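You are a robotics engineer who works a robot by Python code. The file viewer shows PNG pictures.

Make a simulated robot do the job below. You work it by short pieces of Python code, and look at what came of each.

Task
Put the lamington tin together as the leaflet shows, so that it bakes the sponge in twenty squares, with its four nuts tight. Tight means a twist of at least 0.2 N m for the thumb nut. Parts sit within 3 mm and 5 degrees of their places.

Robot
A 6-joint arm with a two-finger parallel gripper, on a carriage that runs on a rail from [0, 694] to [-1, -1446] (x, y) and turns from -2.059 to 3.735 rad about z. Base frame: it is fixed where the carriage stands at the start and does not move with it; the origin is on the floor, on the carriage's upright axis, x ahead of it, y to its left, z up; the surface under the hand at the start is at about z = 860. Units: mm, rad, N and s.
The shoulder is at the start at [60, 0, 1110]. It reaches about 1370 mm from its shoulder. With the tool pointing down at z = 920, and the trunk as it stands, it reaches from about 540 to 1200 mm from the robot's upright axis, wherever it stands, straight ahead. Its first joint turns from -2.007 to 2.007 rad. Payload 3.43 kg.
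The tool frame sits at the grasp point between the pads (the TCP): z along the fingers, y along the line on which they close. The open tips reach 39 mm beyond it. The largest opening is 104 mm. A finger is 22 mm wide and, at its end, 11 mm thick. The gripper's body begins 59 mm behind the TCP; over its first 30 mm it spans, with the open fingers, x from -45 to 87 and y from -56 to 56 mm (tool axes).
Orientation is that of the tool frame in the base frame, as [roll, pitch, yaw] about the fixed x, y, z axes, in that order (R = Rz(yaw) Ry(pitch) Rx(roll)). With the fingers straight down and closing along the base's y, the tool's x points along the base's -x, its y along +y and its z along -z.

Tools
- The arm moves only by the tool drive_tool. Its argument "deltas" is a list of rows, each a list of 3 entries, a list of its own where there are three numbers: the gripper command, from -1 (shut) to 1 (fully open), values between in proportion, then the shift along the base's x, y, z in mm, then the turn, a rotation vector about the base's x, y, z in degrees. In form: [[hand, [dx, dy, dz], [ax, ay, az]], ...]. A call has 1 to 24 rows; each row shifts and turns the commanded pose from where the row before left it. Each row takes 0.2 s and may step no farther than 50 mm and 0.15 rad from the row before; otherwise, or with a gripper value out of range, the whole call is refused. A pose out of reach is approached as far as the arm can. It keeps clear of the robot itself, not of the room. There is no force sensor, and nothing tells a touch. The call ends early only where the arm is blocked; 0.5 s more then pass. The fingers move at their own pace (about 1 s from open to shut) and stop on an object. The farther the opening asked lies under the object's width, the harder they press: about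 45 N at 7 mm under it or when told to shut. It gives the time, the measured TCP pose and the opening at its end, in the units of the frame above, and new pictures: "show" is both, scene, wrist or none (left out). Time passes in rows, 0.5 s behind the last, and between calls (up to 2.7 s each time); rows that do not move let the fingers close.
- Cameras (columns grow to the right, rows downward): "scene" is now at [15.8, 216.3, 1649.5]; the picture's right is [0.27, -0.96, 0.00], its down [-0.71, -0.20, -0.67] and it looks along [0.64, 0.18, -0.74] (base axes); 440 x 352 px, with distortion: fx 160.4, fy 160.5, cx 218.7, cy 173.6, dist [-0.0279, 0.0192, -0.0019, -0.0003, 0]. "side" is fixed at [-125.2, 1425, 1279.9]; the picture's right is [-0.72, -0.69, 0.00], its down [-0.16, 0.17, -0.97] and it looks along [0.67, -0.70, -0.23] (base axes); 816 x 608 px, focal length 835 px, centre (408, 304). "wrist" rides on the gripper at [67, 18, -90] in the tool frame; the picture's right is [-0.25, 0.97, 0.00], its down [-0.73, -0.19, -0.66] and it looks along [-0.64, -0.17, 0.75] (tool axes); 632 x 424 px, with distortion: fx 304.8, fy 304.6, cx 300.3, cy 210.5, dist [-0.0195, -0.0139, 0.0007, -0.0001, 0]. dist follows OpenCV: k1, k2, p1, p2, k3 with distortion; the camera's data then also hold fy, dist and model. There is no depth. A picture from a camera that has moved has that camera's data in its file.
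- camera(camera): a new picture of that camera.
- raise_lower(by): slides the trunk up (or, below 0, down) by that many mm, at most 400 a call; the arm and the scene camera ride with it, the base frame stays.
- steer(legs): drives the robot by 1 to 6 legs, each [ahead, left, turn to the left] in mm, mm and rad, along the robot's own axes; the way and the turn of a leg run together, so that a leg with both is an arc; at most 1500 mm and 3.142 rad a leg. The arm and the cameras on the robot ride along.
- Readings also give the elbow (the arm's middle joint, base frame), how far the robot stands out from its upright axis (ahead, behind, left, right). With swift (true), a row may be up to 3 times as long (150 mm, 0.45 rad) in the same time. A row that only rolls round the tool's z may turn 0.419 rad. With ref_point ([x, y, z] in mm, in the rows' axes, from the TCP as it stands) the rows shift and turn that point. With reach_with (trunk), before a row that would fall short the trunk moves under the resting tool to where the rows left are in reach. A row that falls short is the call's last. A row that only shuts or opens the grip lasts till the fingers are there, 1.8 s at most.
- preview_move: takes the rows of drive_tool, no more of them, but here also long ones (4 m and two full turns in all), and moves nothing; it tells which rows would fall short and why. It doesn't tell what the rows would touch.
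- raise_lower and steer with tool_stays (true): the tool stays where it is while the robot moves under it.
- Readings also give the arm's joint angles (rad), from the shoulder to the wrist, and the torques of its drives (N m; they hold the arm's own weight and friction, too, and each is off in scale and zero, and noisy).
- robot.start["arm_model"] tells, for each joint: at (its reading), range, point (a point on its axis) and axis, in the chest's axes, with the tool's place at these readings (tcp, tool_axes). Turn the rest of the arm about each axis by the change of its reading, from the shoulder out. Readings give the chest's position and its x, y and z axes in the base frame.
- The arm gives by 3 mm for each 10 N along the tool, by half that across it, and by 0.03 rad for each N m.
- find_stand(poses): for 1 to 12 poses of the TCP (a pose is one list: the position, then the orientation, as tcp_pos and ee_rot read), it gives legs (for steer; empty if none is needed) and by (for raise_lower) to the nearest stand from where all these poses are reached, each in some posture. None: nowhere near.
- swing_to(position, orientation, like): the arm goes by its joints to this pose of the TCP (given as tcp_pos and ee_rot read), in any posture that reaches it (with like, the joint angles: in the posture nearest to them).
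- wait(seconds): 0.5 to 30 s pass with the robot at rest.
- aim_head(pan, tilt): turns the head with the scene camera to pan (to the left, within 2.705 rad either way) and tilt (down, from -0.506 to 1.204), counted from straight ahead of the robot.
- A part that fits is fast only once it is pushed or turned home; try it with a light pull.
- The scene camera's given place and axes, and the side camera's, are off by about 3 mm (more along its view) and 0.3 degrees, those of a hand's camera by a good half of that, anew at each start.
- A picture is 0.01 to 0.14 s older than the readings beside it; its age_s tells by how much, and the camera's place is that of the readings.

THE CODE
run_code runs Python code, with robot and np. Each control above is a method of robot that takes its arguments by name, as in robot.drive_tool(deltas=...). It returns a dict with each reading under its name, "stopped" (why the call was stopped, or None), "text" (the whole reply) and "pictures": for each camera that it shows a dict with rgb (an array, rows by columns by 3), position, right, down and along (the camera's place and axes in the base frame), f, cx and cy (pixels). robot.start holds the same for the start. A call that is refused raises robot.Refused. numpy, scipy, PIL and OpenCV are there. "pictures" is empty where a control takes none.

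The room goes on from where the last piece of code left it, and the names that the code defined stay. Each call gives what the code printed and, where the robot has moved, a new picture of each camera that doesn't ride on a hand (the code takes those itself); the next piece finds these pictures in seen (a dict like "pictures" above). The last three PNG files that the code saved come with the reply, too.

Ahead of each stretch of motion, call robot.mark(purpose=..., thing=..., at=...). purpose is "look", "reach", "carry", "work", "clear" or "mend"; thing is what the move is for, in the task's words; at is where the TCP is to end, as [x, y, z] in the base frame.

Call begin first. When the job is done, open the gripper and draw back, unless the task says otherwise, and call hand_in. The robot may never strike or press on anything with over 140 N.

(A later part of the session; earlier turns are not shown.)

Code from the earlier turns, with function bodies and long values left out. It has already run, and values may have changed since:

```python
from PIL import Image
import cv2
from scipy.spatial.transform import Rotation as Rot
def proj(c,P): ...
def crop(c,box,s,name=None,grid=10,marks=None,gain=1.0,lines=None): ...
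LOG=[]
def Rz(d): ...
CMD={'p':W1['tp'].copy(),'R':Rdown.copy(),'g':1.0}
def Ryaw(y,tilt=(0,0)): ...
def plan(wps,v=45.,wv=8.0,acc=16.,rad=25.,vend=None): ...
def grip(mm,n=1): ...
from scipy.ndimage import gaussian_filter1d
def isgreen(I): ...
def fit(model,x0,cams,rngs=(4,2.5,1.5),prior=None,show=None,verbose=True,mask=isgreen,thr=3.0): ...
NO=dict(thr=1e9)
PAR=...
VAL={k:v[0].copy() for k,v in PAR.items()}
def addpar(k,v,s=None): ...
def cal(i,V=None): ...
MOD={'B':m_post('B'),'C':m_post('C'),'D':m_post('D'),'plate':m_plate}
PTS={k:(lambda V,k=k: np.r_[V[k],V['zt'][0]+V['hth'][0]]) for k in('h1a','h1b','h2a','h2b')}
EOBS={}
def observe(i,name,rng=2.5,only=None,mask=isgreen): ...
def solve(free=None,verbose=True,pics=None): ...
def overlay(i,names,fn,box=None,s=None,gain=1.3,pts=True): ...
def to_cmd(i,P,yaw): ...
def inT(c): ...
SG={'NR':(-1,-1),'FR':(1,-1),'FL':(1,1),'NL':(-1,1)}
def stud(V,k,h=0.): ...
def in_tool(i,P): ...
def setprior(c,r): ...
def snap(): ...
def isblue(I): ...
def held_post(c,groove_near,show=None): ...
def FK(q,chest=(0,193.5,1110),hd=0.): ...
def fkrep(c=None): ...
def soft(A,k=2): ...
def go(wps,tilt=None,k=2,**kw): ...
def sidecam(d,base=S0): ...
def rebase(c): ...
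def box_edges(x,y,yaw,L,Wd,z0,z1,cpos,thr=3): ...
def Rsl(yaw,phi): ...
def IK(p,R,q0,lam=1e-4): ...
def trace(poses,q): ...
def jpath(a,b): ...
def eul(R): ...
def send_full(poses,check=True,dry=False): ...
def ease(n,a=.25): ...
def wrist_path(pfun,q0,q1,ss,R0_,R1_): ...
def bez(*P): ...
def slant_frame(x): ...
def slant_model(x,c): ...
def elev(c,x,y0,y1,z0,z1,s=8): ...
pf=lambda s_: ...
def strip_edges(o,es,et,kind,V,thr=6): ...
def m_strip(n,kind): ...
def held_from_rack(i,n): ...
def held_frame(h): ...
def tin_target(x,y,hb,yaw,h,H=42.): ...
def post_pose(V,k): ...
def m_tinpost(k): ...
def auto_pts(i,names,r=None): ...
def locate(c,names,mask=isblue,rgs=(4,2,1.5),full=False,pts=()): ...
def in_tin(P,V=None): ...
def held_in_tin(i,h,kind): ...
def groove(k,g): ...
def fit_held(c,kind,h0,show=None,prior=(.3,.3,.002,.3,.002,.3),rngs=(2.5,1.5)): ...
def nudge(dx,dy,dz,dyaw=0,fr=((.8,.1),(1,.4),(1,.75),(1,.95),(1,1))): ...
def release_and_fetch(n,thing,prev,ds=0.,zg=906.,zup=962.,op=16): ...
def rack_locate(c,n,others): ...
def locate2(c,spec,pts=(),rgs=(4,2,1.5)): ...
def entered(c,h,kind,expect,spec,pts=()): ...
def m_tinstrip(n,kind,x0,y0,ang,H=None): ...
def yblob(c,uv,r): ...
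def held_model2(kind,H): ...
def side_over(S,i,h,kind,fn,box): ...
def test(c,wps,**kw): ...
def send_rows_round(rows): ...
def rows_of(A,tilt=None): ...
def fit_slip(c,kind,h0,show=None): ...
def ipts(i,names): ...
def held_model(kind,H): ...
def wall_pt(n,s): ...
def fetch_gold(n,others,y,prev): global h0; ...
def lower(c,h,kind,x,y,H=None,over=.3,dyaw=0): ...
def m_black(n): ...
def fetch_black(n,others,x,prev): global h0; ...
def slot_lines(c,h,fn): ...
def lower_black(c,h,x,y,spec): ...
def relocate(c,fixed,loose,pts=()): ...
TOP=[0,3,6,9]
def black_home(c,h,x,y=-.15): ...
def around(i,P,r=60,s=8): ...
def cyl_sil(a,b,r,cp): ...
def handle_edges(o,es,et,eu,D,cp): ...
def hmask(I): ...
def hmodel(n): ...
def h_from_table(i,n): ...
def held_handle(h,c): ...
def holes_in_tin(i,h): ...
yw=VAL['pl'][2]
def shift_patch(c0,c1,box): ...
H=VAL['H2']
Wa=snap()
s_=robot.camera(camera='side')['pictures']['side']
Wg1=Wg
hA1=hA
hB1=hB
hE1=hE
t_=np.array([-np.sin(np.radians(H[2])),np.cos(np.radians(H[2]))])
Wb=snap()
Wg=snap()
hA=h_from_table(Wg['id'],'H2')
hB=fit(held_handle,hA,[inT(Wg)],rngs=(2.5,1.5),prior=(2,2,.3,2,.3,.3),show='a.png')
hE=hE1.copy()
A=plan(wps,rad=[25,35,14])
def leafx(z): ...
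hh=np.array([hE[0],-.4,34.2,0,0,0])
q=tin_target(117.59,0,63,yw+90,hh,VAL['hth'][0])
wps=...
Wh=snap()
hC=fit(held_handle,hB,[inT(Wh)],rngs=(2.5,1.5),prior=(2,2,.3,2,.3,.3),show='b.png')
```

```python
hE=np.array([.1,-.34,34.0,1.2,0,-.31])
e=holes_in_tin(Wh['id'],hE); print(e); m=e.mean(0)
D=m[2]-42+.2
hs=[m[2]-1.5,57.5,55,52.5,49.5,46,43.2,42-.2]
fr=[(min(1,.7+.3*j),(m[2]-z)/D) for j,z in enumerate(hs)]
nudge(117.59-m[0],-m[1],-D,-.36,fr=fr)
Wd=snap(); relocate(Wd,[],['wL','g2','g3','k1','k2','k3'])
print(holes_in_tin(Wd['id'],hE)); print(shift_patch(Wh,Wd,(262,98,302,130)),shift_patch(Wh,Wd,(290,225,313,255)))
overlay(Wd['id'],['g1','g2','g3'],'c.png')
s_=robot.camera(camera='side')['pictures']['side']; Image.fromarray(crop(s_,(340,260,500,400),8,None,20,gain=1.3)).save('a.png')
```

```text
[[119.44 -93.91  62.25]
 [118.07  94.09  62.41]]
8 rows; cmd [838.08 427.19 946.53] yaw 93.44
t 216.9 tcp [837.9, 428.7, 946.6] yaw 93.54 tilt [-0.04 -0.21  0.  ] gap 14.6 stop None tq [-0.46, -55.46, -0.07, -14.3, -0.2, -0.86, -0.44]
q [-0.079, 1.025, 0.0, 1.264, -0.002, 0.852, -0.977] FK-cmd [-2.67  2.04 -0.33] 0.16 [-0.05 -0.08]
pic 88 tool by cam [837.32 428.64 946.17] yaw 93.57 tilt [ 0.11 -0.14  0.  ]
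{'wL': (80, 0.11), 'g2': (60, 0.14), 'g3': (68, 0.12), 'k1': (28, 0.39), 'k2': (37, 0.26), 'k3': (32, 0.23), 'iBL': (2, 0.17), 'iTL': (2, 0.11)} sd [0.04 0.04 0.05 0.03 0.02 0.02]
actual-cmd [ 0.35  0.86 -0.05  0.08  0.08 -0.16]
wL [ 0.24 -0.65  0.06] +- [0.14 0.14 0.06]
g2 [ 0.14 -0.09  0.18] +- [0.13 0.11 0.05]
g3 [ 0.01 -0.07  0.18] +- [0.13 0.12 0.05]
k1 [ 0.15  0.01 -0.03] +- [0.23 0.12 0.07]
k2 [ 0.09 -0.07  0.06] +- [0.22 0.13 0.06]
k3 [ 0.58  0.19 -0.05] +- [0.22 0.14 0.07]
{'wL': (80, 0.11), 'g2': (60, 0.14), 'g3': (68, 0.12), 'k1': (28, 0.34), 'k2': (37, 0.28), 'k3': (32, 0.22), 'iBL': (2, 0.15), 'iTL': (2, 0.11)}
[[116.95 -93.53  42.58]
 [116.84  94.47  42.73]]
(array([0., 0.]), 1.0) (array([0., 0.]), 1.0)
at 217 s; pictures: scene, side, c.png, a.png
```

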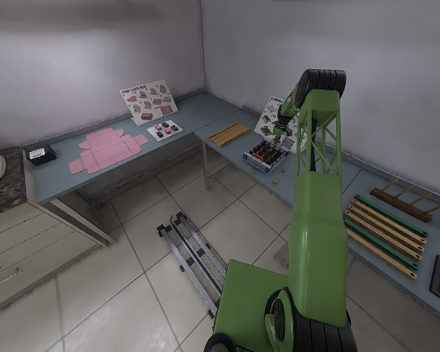

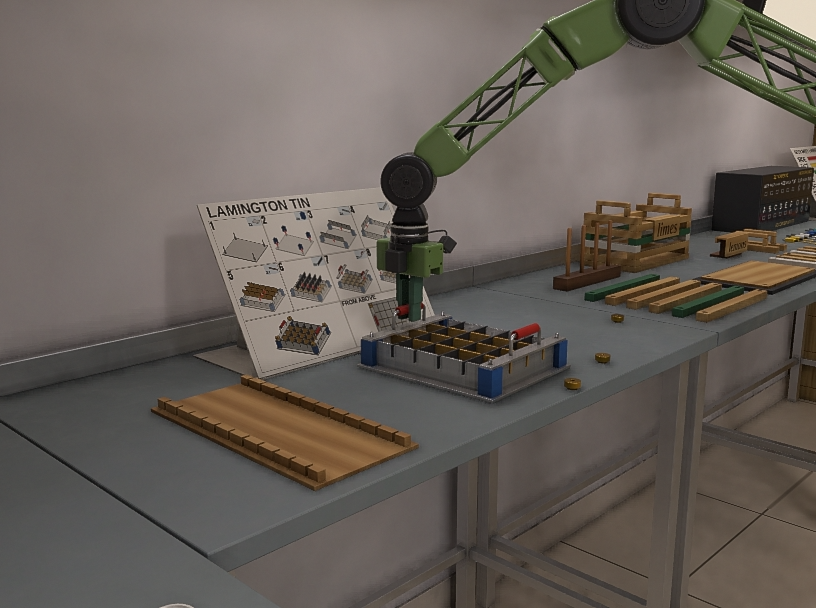

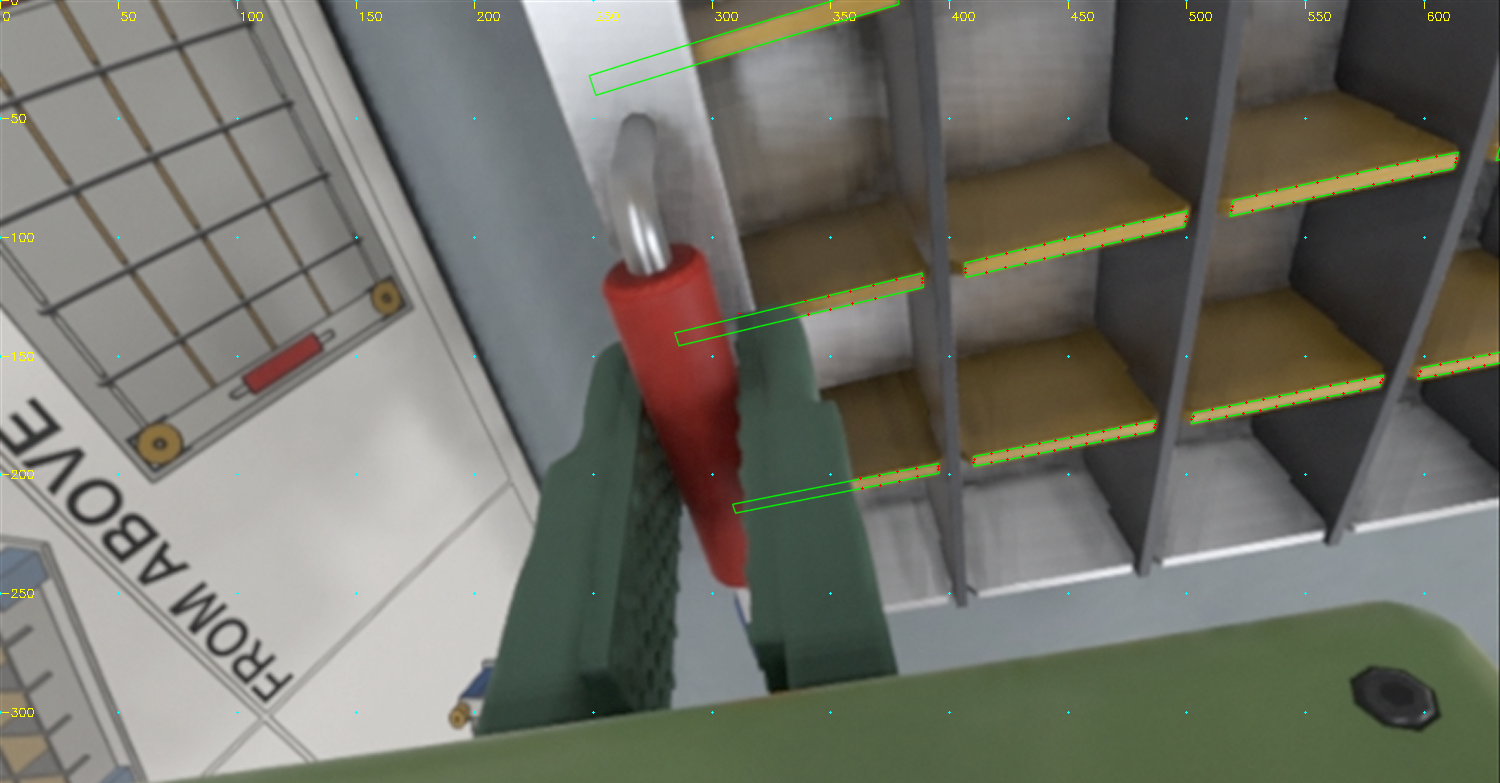

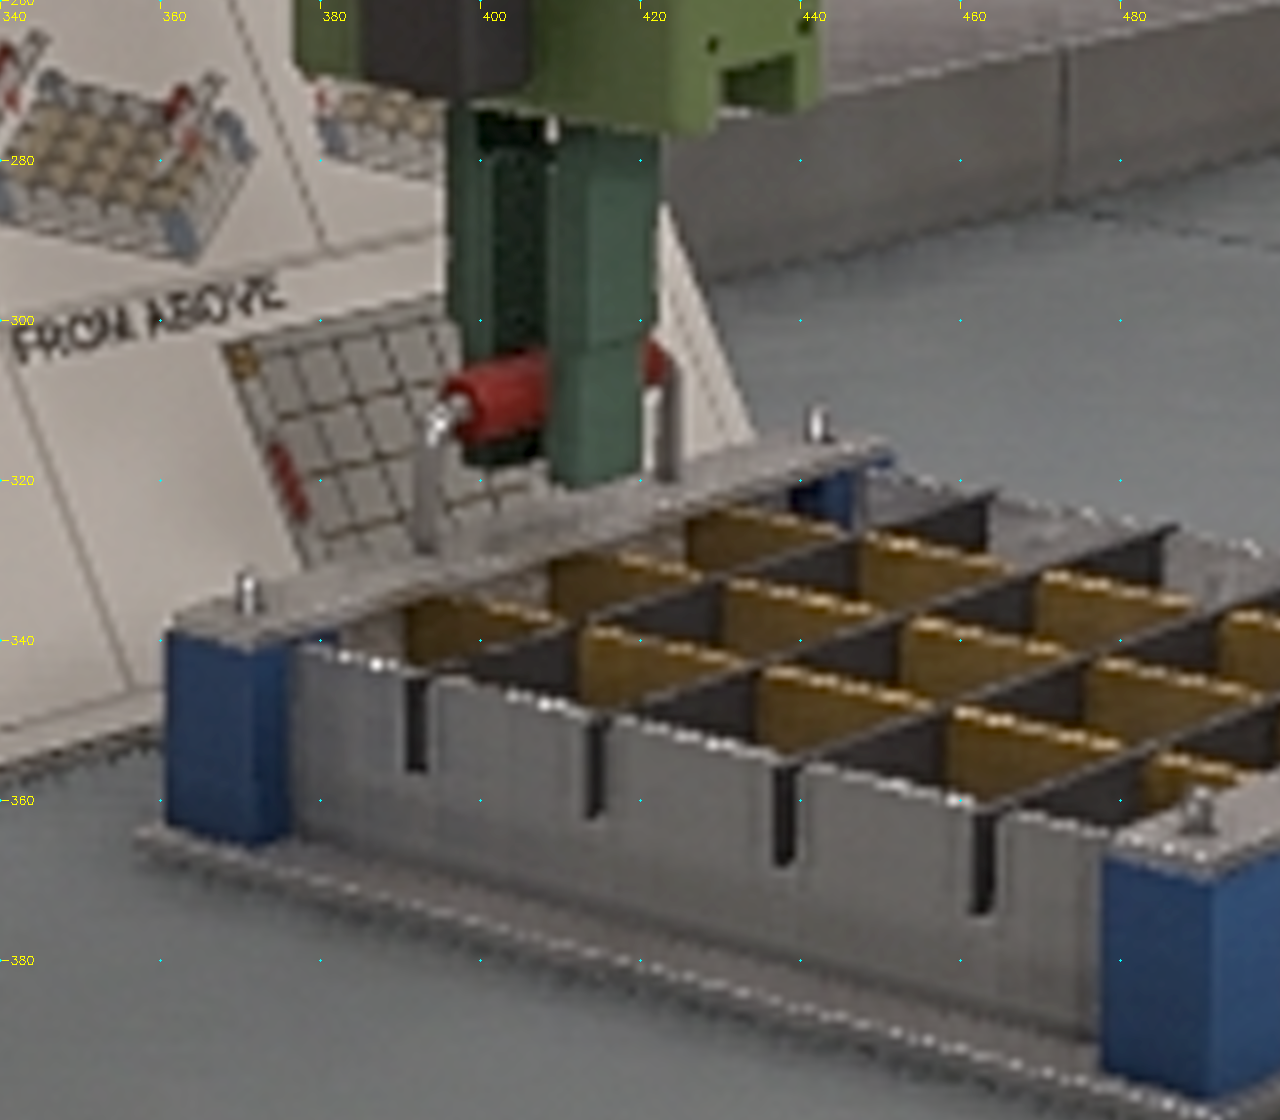

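```python
def nut_edges(o,ex,ey,eu,af,th,cp,bottom=True):
    """o: centre of the top; ex is a flat's normal; af across flats; th disc thickness"""
    R_=af/2/np.cos(np.pi/12); E=[]
    V_=[o+R_*(ex*np.cos(a)+ey*np.sin(a)) for a in np.radians(np.arange(13)*30-15)]
    for j in range(12):
        n=ex*np.cos(np.radians(30*j))+ey*np.sin(np.radians(30*j)); m=(V_[j]+V_[j+1])/2; v=(cp-m)/np.linalg.norm(cp-m); s=n@v
        E.append((V_[j],V_[j+1],dict(thr=6,trim=(.2,.8),n=4,col=True,mask=None) if (s<-.02 or s>.2) else NO))
        E.append((V_[j]-eu*th,V_[j+1]-eu*th,dict(thr=3,trim=(.2,.8),n=4,col=True,mask=None) if s>.2 and bottom else NO))
    return E
def nmodel(n):
    def f(V,cp):
        x=V[n]; a=np.radians(V[n+'a'][0]); ex=np.array([np.cos(a),np.sin(a),0]); ey=np.array([-ex[1],ex[0],0])
        E=nut_edges(np.array([x[0],x[1],V['nd'][2]]),ex,ey,np.array([0,0,1.]),V['nd'][0],V['nd'][1],cp)
        return [(a,b,{**o,'mask':isgreen}) for a,b,o in E]
    return f
def nut_angle(i,P):
    c=cal(i); A=np.radians(np.arange(0,360,1.5)); rr=np.arange(10,16,.05)
    X=P[0]+rr[None]*np.cos(A)[:,None]; Y=P[1]+rr[None]*np.sin(A)[:,None]
    uv=proj(c,np.stack([X,Y,np.full_like(X,P[2])],-1)).astype(np.float32)
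    I=cv2.remap(c['rgb'].astype(np.float32),uv[...,0],uv[...,1],cv2.INTER_CUBIC); g=I[...,0]-I[...,2]
    d=-gaussian_filter1d(g,6,axis=1,order=1); r=rr[d.argmax(1)]
    r0=r-gaussian_filter1d(r,10,mode='wrap'); z=(r0*np.exp(1j*12*A)).mean()
    return (np.degrees(np.angle(z))/12+15)%30,abs(z),np.median(r)
NP={'n1':[14,17,43,44,45,46,74,75,76,82],'n2':[10,11,12,14,77],'n3':[2,3,28,29,30,48,50,78],'n4':[0,1,2]}
for n in NP:
    print(n,[(i,)+tuple(np.round(nut_angle(i,VAL[n]),2)) for i in NP[n]])
ims=[]
for i,k in((76,'NL'),(74,'NL')):
    c_=cal(i); uv=proj(c_,stud(VAL,k,48)); ims.append(crop(c_,(int(uv[0])-18,int(uv[1])-18,int(uv[0])+18,int(uv[1])+18),18,None,10))
Image.fromarray(np.hstack(ims)).save('a.png')
best=[]
for i in range(len(LOG)):
    c_=cal(i)
    for k in SG:
        P=stud(VAL,k,48); uv=proj(c_,P)
        if 15<uv[0]<617 and 15<uv[1]<270: best.append((int(np.linalg.norm(P-c_['position'])),i,k,uv.round(0)))
print(sorted(best,key=lambda t:t[0])[:25])
```

```text
n1 [(14, np.float64(3.48), np.float64(0.06), np.float64(12.7)), (17, np.float64(29.59), np.float64(0.12), np.float64(12.9)), (43, np.float64(3.41), np.float64(0.06), np.float64(12.65)), (44, np.float64(3.92), np.float64(0.08), np.float64(12.75)), (45, np.float64(3.33), np.float64(0.08), np.float64(12.75)), (46, np.float64(3.44), np.float64(0.08), np.float64(12.75)), (74, np.float64(3.58), np.float64(0.07), np.float64(12.65)), (75, np.float64(3.59), np.float64(0.08), np.float64(12.6)), (76, np.float64(4.0), np.float64(0.06), np.float64(12.7)), (82, np.float64(4.15), np.float64(0.07), np.float64(12.65))]
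n2 [(10, np.float64(28.56), np.float64(0.08), np.float64(12.65)), (11, np.float64(28.48), np.float64(0.07), np.float64(12.5)), (12, np.float64(28.51), np.float64(0.08), np.float64(12.55)), (14, np.float64(28.85), np.float64(0.07), np.float64(12.65)), (77, np.float64(4.63), np.float64(0.03), np.float64(12.8))]
n3 [(2, np.float64(18.84), np.float64(0.1), np.float64(13.1)), (3, np.float64(18.31), np.float64(0.07), np.float64(12.8)), (28, np.float64(18.51), np.float64(0.07), np.float64(12.55)), (29, np.float64(18.35), np.float64(0.07), np.float64(12.55)), (30, np.float64(18.14), np.float64(0.08), np.float64(12.5)), (48, np.float64(18.27), np.float64(0.07), np.float64(12.55)), (50, np.float64(18.57), np.float64(0.07), np.float64(12.6)), (78, np.float64(18.6), np.float64(0.06), np.float64(12.75))]
n4 [(0, np.float64(12.63), np.float64(0.06), np.float64(12.75)), (1, np.float64(10.81), np.float64(0.04), np.float64(12.55)), (2, np.float64(15.92), np.float64(0.06), np.float64(12.75))]
[(106, 25, 'FL', array([281., 132.])), (106, 63, 'FR', array([37., 28.])), (106, 64, 'FR', array([33., 29.])), (107, 24, 'FL', array([283., 132.])), (108, 7, 'FR', array([293., 202.])), (110, 6, 'FR', array([295., 197.])), (110, 12, 'NR', array([297., 197.])), (110, 16, 'NL', array([297., 197.])), (130, 5, 'FR', array([297., 159.])), (130, 11, 'NR', array([299., 163.])), (131, 23, 'FL', array([299., 152.])), (163, 15, 'NL', array([297., 124.])), (165, 19, 'FL', array([301., 119.])), (166, 10, 'NR', array([298., 114.])), (167, 4, 'FR', array([300., 121.])), (168, 22, 'FL', array([317., 177.])), (174, 66, 'FR', array([29., 42.])), (207, 14, 'NR', array([264., 183.])), (209, 38, 'FL', array([337., 265.])), (209, 43, 'NL', array([336., 262.])), (215, 81, 'NL', array([332., 249.])), (215, 87, 'FL', array([334.,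 248.])), (230, 57, 'FL', array([408., 270.])), (239, 70, 'NL', array([478., 259.])), (240, 53, 'FL', array([477., 260.]))]
at 217 s; pictures: a.png
```

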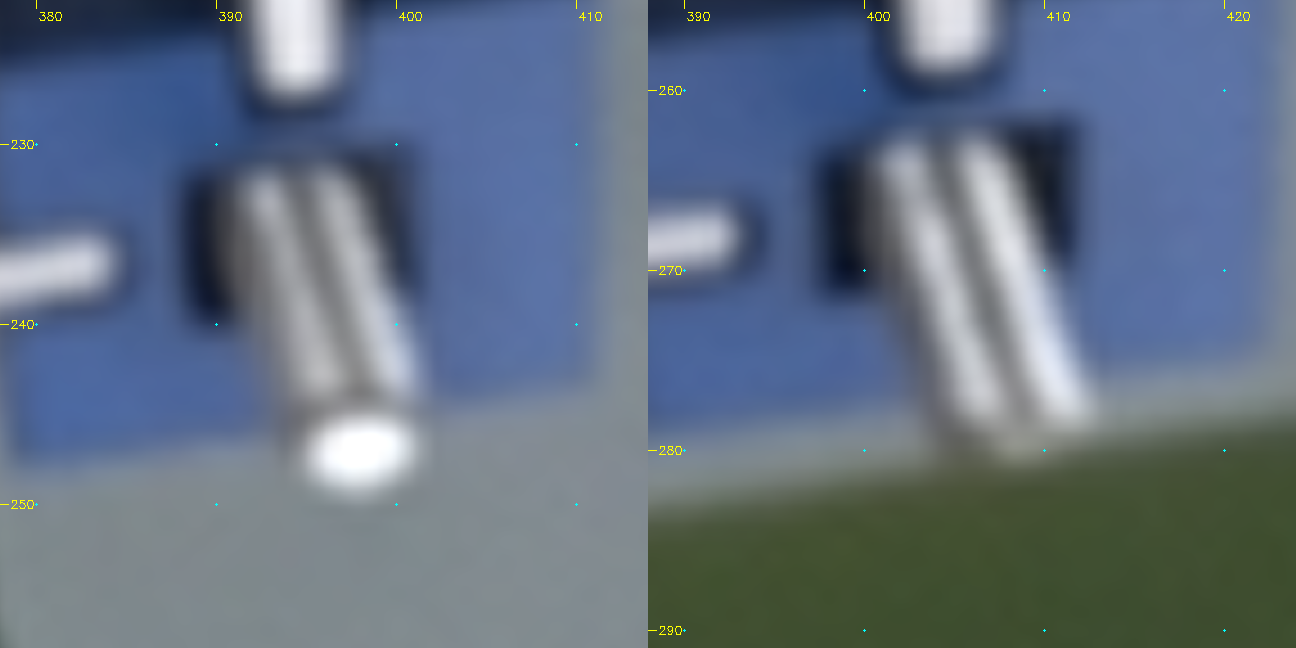

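```python
addpar('nd',[25.1,9,872.5],[1,2,1])
for n,a in(('n1',3.6),('n2',28.6),('n3',18.4),('n4',12.5)):
    addpar(n+'a',[a],2); MOD['N'+n]=nmodel(n)
NP['n1'].remove(17)
for rg in(2.5,1.5):
    for n in NP:
        for i in NP[n]: observe(i,'N'+n,rg)
    solve(free=['nd']+list(NP)+[n+'a' for n in NP],pics=sorted(set(sum(NP.values(),[]))),verbose=rg<2)
print({k:v for k,v in solve.res.items() if k[1][0] in 'N'})
overlay(75,['Nn1'],'b.png',(520,30,620,130))
ims=[]
for i,k in((63,'FR'),(64,'FR'),(4,'FR'),(15,'NL')):
    c_=cal(i); P=stud(VAL,k,48); uv=proj(c_,P); r_=int(16*200/np.linalg.norm(P-c_['position'])*1.0)
    L=[proj(c_,np.array([stud(VAL,k,h)+[r*np.cos(a),r*np.sin(a),0] for a in np.linspace(0,6.283,30)])) for h,r in((54,2.),)]
    ims.append(cv2.resize(crop(c_,(int(uv[0])-r_,int(uv[1])-r_,int(uv[0])+r_,int(uv[1])+r_),300/r_,None,10,lines=L),(600,600)))
Image.fromarray(np.vstack([np.hstack(ims[:2]),np.hstack(ims[2:])])).save('a.png')
print(VAL['sdim'])
```

```text
nd [ 24.76   8.33 872.41] +- [0.01 0.03 0.02]
n1 [537.15 382.15 872.89] +- [0.01 0.01 0.1 ]
n2 [575.97 231.75 872.77] +- [0.02 0.02 0.11]
n3 [697.39 255.01 872.7 ] +- [0.02 0.02 0.06]
n4 [699.1  -26.26 872.9 ] +- [0.05 0.05 0.2 ]
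n1a [3.45] +- [0.32]
n2a [28.8] +- [0.54]
n3a [18.36] +- [0.43]
n4a [13.86] +- [1.14]
{(14, 'Nn1'): (48, 0.26), (43, 'Nn1'): (37, 0.36), (44, 'Nn1'): (47, 0.17), (45, 'Nn1'): (54, 0.3), (46, 'Nn1'): (53, 0.32), (74, 'Nn1'): (58, 0.25), (75, 'Nn1'): (57, 0.55), (76, 'Nn1'): (60, 0.24), (82, 'Nn1'): (42, 0.37), (10, 'Nn2'): (55, 0.26), (11, 'Nn2'): (56, 0.54), (12, 'Nn2'): (52, 0.34), (14, 'Nn2'): (56, 0.17), (77, 'Nn2'): (52, 0.13), (2, 'Nn3'): (14, 0.12), (3, 'Nn3'): (56, 0.39), (28, 'Nn3'): (56, 0.34), (29, 'Nn3'): (56, 0.29), (30, 'Nn3'): (52, 0.56), (48, 'Nn3'): (68, 0.37), (50, 'Nn3'): (60, 0.5), (78, 'Nn3'): (64, 0.19), (0, 'Nn4'): (40, 0.16), (1, 'Nn4'): (64, 0.2), (2, 'Nn4'): (52, 0.53)}
[17.47  8.99  5.59]
at 217 s; pictures: b.png, a.png
```

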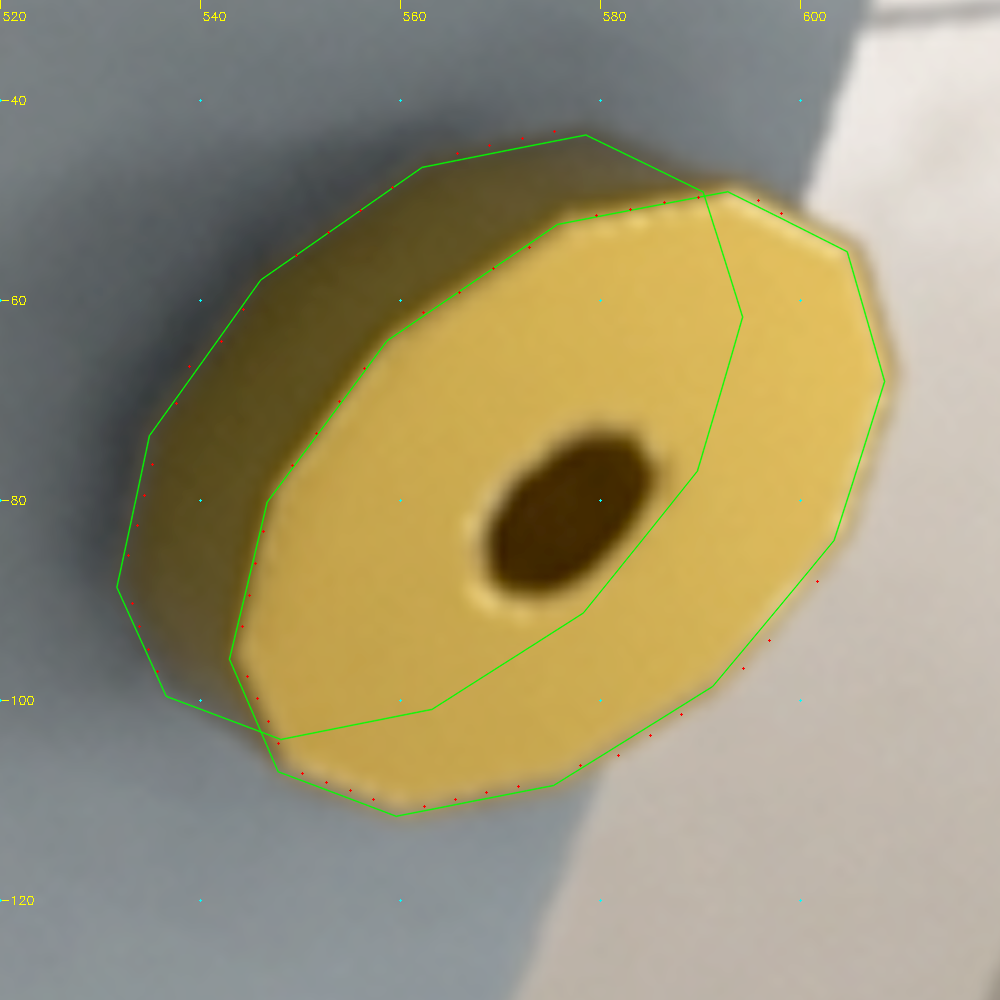

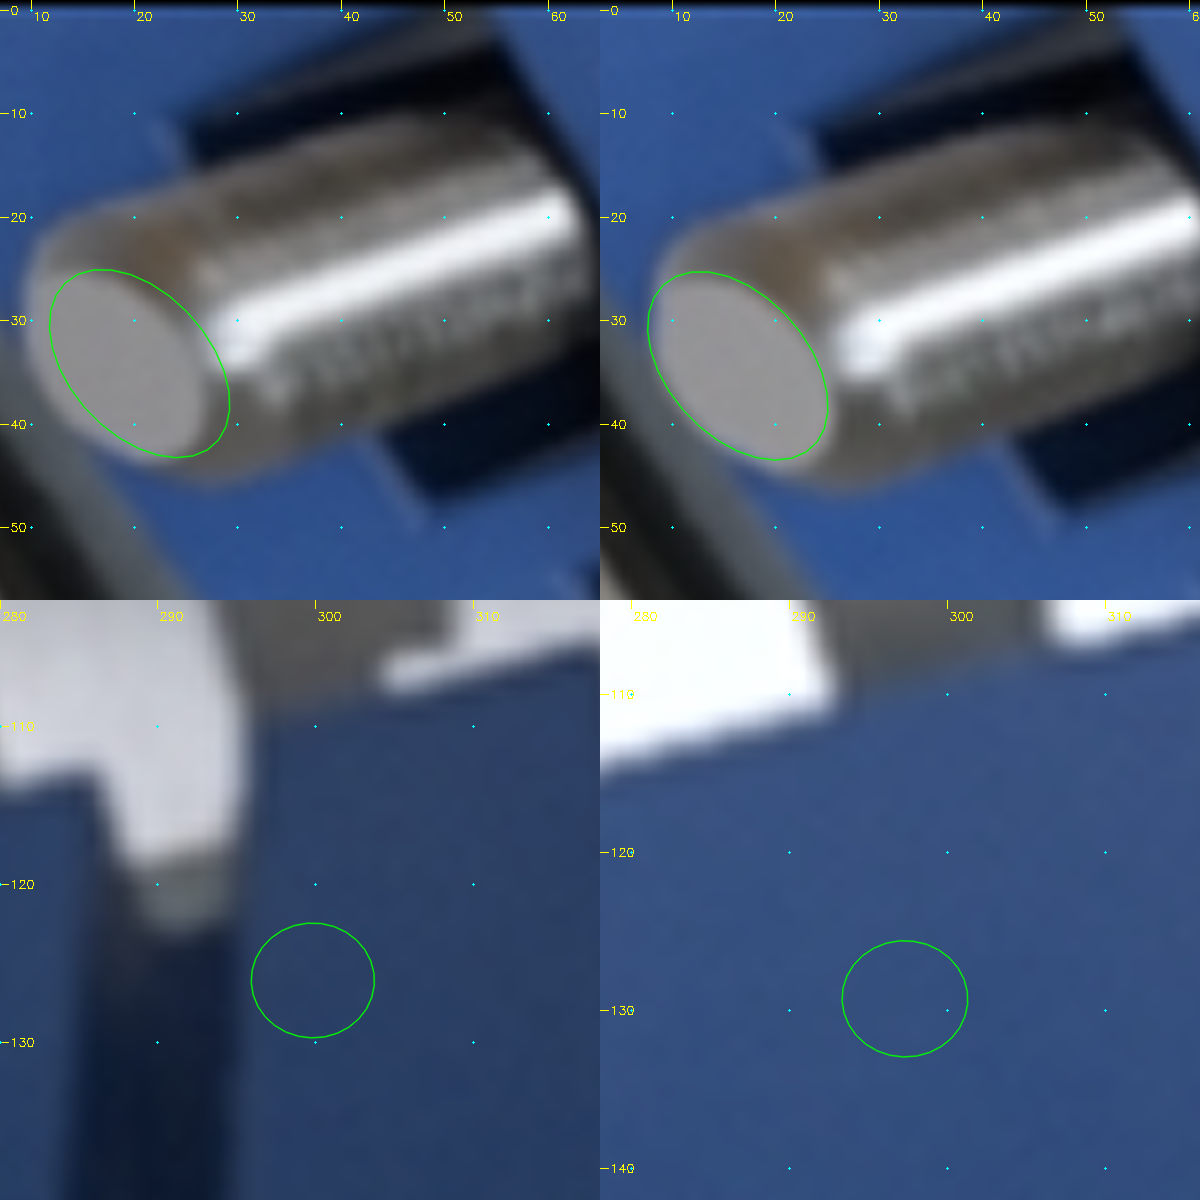

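```python
robot.mark(purpose='clear',thing='handle',at=[CMD['p'][0],CMD['p'][1],1000])
grip(28)
N=VAL['n3']; psi=VAL['n3a'][0]+120
robot.mark(purpose='reach',thing='thumb nut',at=[N[0],N[1],887.7])
go([(CMD['p'][0],CMD['p'][1],1002,CMD['yaw'],30,25),(N[0],N[1],955,psi,34),(N[0],N[1],908,psi,34,18)],rad=[18,22])
Wa=snap(); locate2(Wa,['Nn3','plate','pNR','wR'],['n3','n2'])
overlay(Wa['id'],['Nn3','Nn2','plate','pNR','wR'],'a.png')
s_=robot.camera(camera='side')['pictures']['side']; Image.fromarray(crop(s_,(340,260,600,410),5.5,None,20,gain=1.3)).save('b.png')
```

```text
1 rows; cmd [838.08 427.19 946.53] yaw 93.44
t 217.6 tcp [838.8, 428.2, 945.4] yaw 93.54 tilt [-0.05 -0.09  0.  ] gap 27.7 stop None tq [-1.72, -56.1, -1.38, -16.01, -0.44, -0.46, -0.24]
13 rows; cmd [697.39 255.01 908.  ] yaw 138.36
t 220.3 tcp [697.1, 255.9, 908.3] yaw 138.46 tilt [-0.23  0.05  0.  ] gap 33.6 stop None tq [-0.36, -49.8, -1.23, -9.14, -0.57, -0.53, -0.27]
q [-0.012, 0.857, 0.0, 1.874, -0.005, 0.41, -1.822] FK-cmd [-0.13  2.12  0.86] 0.01 [-0.08 -0.09]
pic 89 tool by cam [697.33 256.03 907.76] yaw 138.44 tilt [-0.08  0.06  0.  ]
{'Nn3': (56, 0.14), 'plate': (2, 0.08), 'pNR': (8, 0.46), 'wR': (21, 0.09), 'n3': (2, 0.26), 'n2': (2, 1.13)} sd [0.05 0.05 0.09 0.06 0.04 0.05]
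actual-cmd [ 0.37  1.54 -1.57  0.08 -0.17  0.16]
at 220 s; pictures: scene, side, a.png, b.png
```

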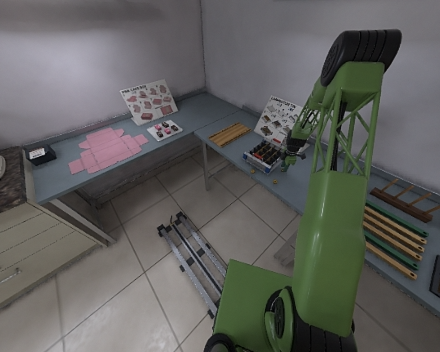

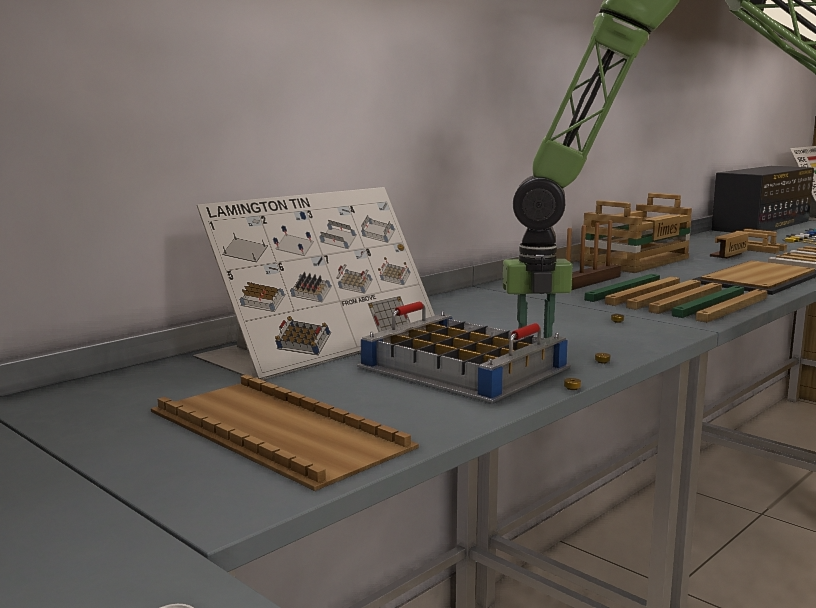

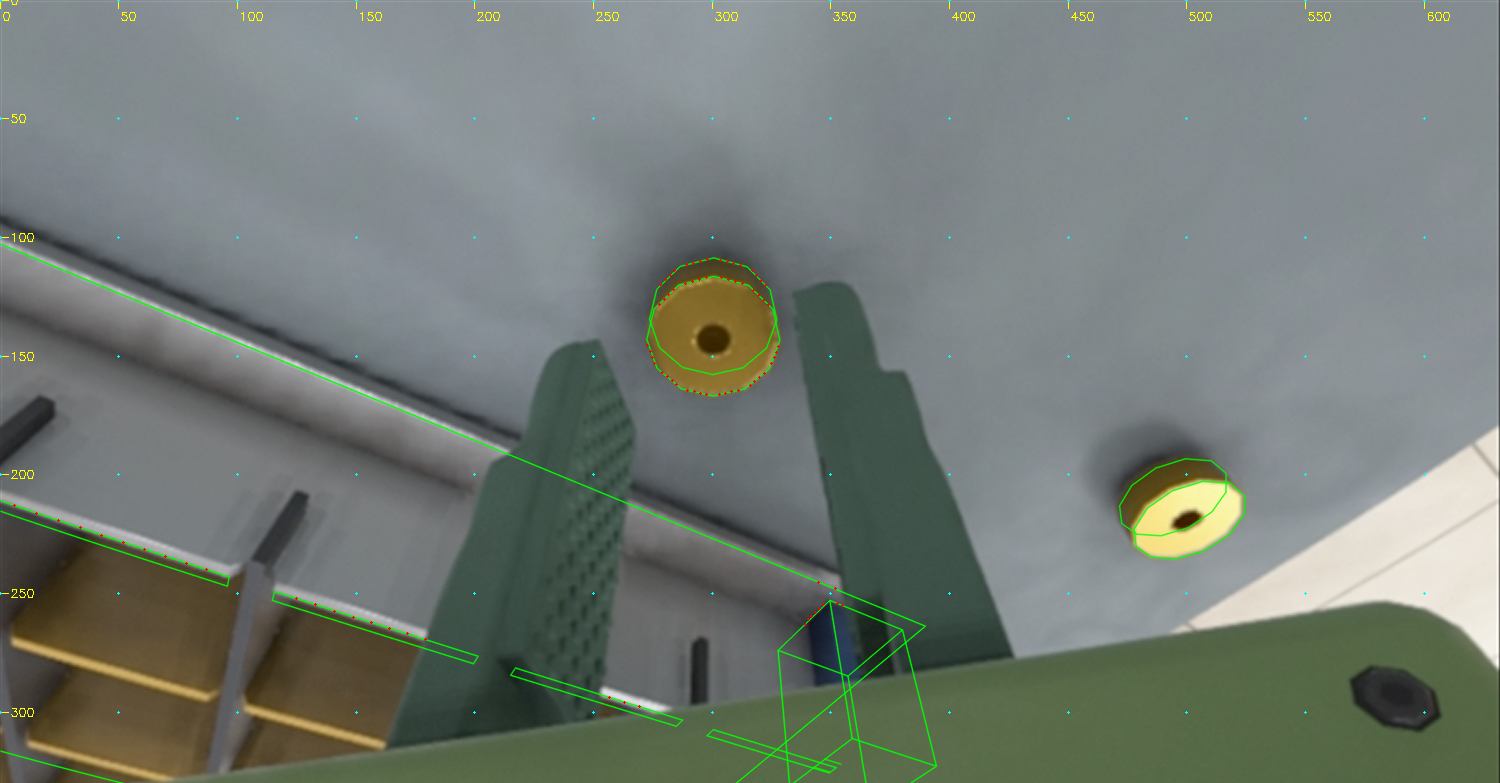

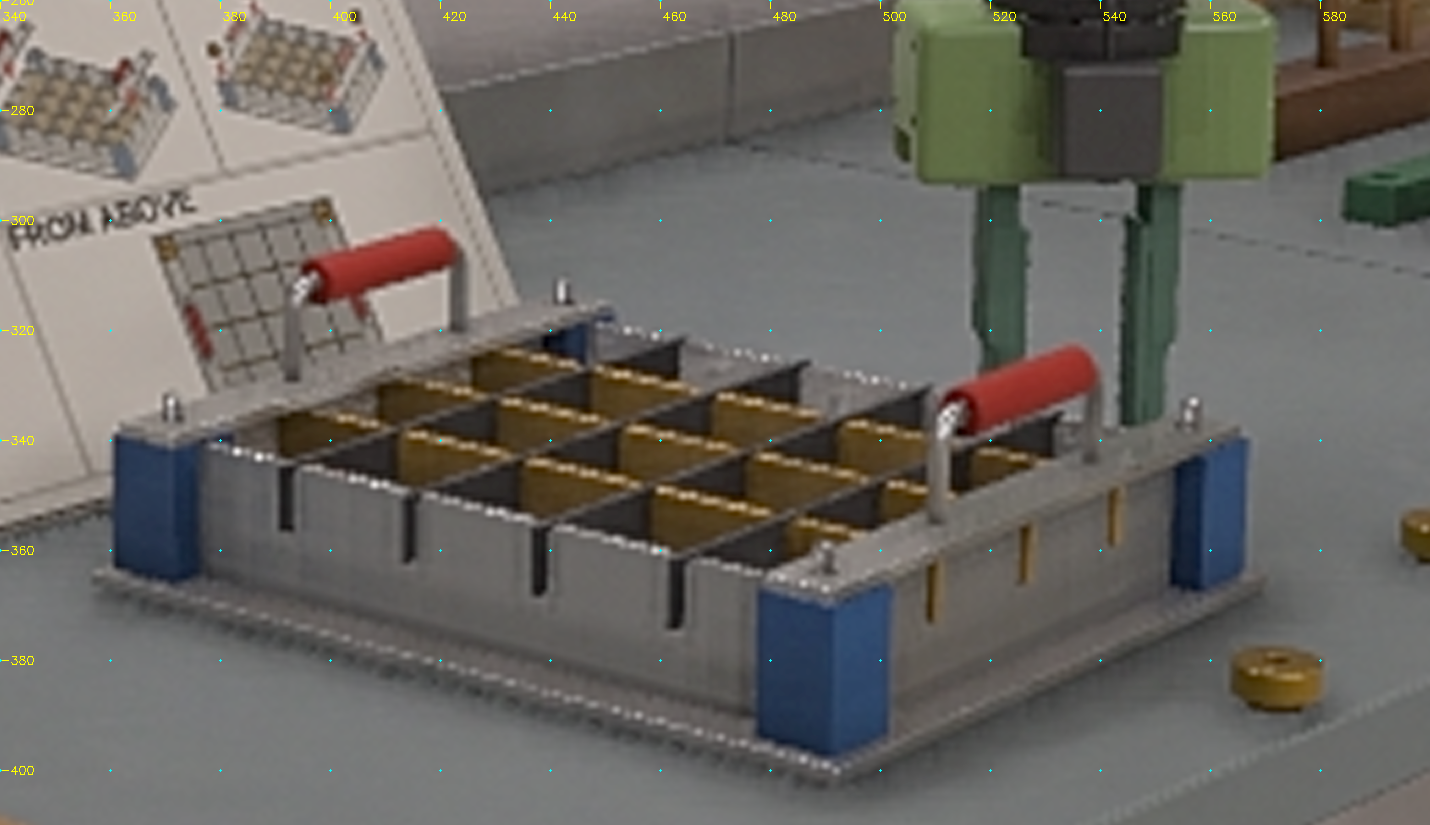

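```python
i=Wa['id']
for n in('wR','pNR','plate'): EOBS.pop((i,n),None)
VAL['c%d'%i]=PAR['c%d'%i][0].copy()
locate2(Wa,['Nn3','Nn2'],['n3','n2'])
print(VAL['wR'],in_tool(i,[N[0],N[1],VAL['nd'][2]]))
overlay(i,['Nn3','Nn2','plate','pNR','wR','g1','k3'],'a.png')
```

```text
{'Nn3': (56, 0.2), 'Nn2': (64, 0.16), 'n3': (2, 0.17), 'n2': (2, 0.19)} sd [0.05 0.07 0.13 0.06 0.05 0.03]
actual-cmd [ 0.6   1.17 -0.55  0.06 -0.2   0.15]
[-0.64  0.86  0.01] [ 0.31  1.12 35.04]
at 220 s; pictures: a.png
```

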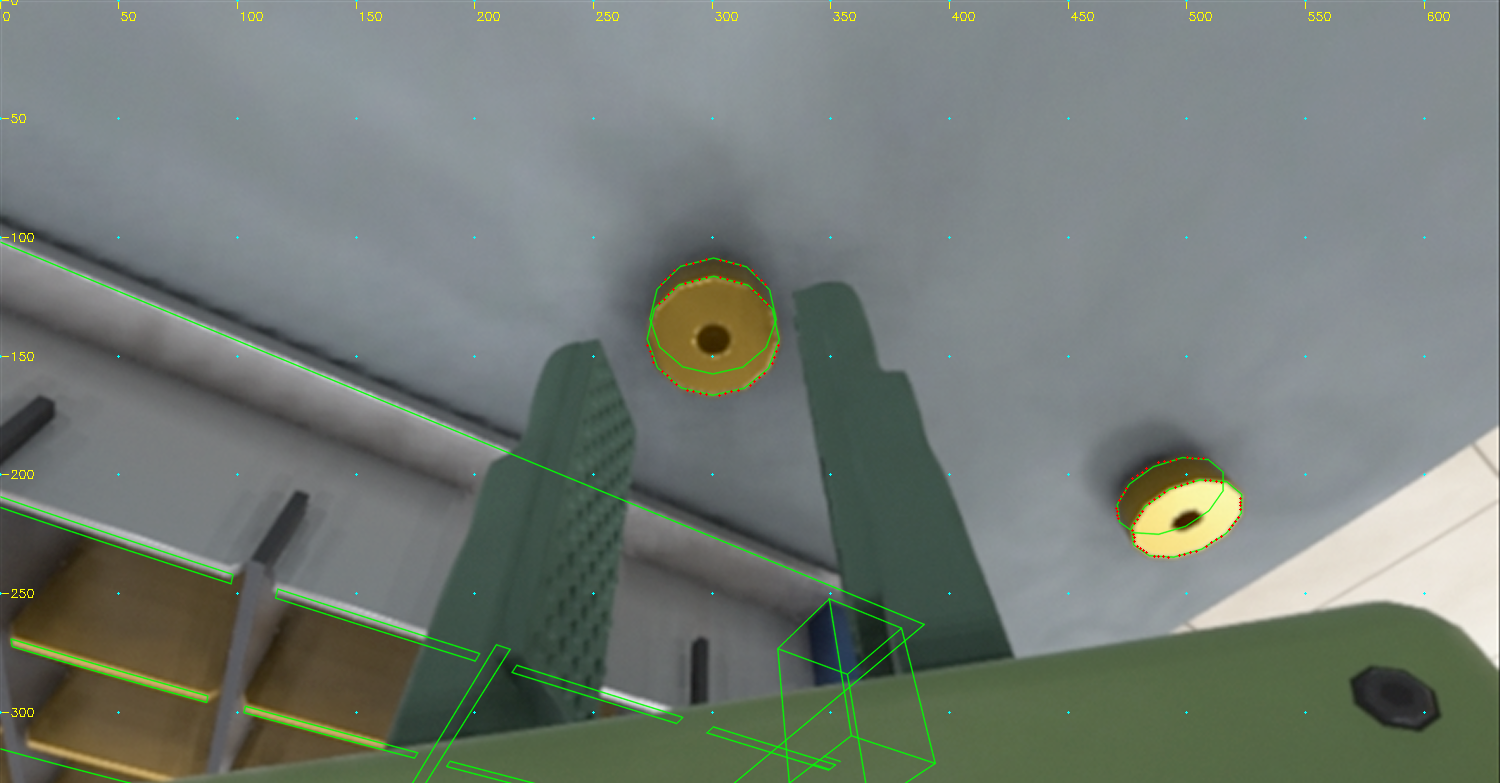

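```python
NY=.2
def down_to_nut(c,n,psi,op=31):
    N=VAL[n]; P=np.array([N[0],N[1],VAL['nd'][2]])-Ryaw(psi)@[0,NY,15.3]
    q=to_cmd(c['id'],P,psi); go([(q[0],q[1],q[2],q[3],op,12)],k=2)
def held_nut(h,c):
    Q=Rot.from_euler('xyz',h[3:6],degrees=True).as_matrix(); ex,ey,eu=Q@[1,0,0],Q@[0,-1,0],Q@[0,0,-1]
    E=nut_edges(np.array(h[:3]),ex,ey,eu,VAL['nd'][0],VAL['nd'][1],c['position'])
    return [(a,b,{**o,'mask':isgreen}) for a,b,o in E]
def fit_nut(c,h0,show=None,prior=(2,2,.3,.3,.3,5),rngs=(3,1.5)):
    return fit(held_nut,h0,[inT(c)],rngs=rngs,prior=prior,show=show)
down_to_nut(Wa,'n3',psi)
Wb=snap(); locate2(Wb,['Nn3','Nn2'],['n3','n2']); print(in_tool(Wb['id'],[N[0],N[1],VAL['nd'][2]]))
grip(0)
Wg=snap(); locate2(Wg,['Nn2','g1'],['n2']); o=in_tool(Wg['id'],[N[0],N[1],VAL['nd'][2]]); print(o)
hN=fit_nut(Wg,np.r_[o,0,0,0],show='a.png')
overlay(Wg['id'],['Nn3','Nn2','plate'],'b.png')
```

```text
5 rows; cmd [696.93 253.99 888.26] yaw 138.29
t 221.5 tcp [697.6, 253.9, 888.8] yaw 138.46 tilt [-0.14 -0.03 -0.  ] gap 31.5 stop None tq [-1.0, -50.1, -0.4, -8.53, -0.43, -0.54, -0.42]
q [-0.01, 0.883, 0.0, 1.878, -0.005, 0.382, -1.824] FK-cmd [-0.47  0.77 -0.49] 0.08 [-0.13  0.01]
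pic 90 tool by cam [696.37 254.29 887.52] yaw 138.42 tilt [-0.11  0.04 -0.  ]
{'Nn3': (55, 0.26), 'Nn2': (64, 0.23), 'n3': (2, 0.22), 'n2': (2, 0.24)} sd [0.04 0.06 0.11 0.06 0.04 0.03]
actual-cmd [ 0.73  0.33 -0.75  0.09 -0.21  0.09]
[-0.67 -0.39 15.1 ]
1 rows; cmd [696.93 253.99 888.26] yaw 138.29
t 222.3 tcp [697.6, 254.0, 888.6] yaw 138.46 tilt [-0.14 -0.03 -0.  ] gap 25.8 stop None tq [-1.65, -49.96, -1.12, -10.15, -0.52, -0.41, -0.33]
pic 91 tool by cam [696.36 254.28 887.41] yaw 138.43 tilt [-0.12  0.04 -0.  ]
{'Nn2': (61, 0.24), 'g1': (16, 0.11), 'n2': (2, 0.26)} sd [0.11 0.09 0.07 0.05 0.04 0.05]
actual-cmd [-0.47  0.79 -1.39  0.21 -0.12 -0.07]
[ 0.52 -0.8  14.47]
fit [-0.23  0.5  13.94  0.16 -0.38 -0.24] n 51 med res 0.14
at 222 s; pictures: scene, side, a.png, b.png
```

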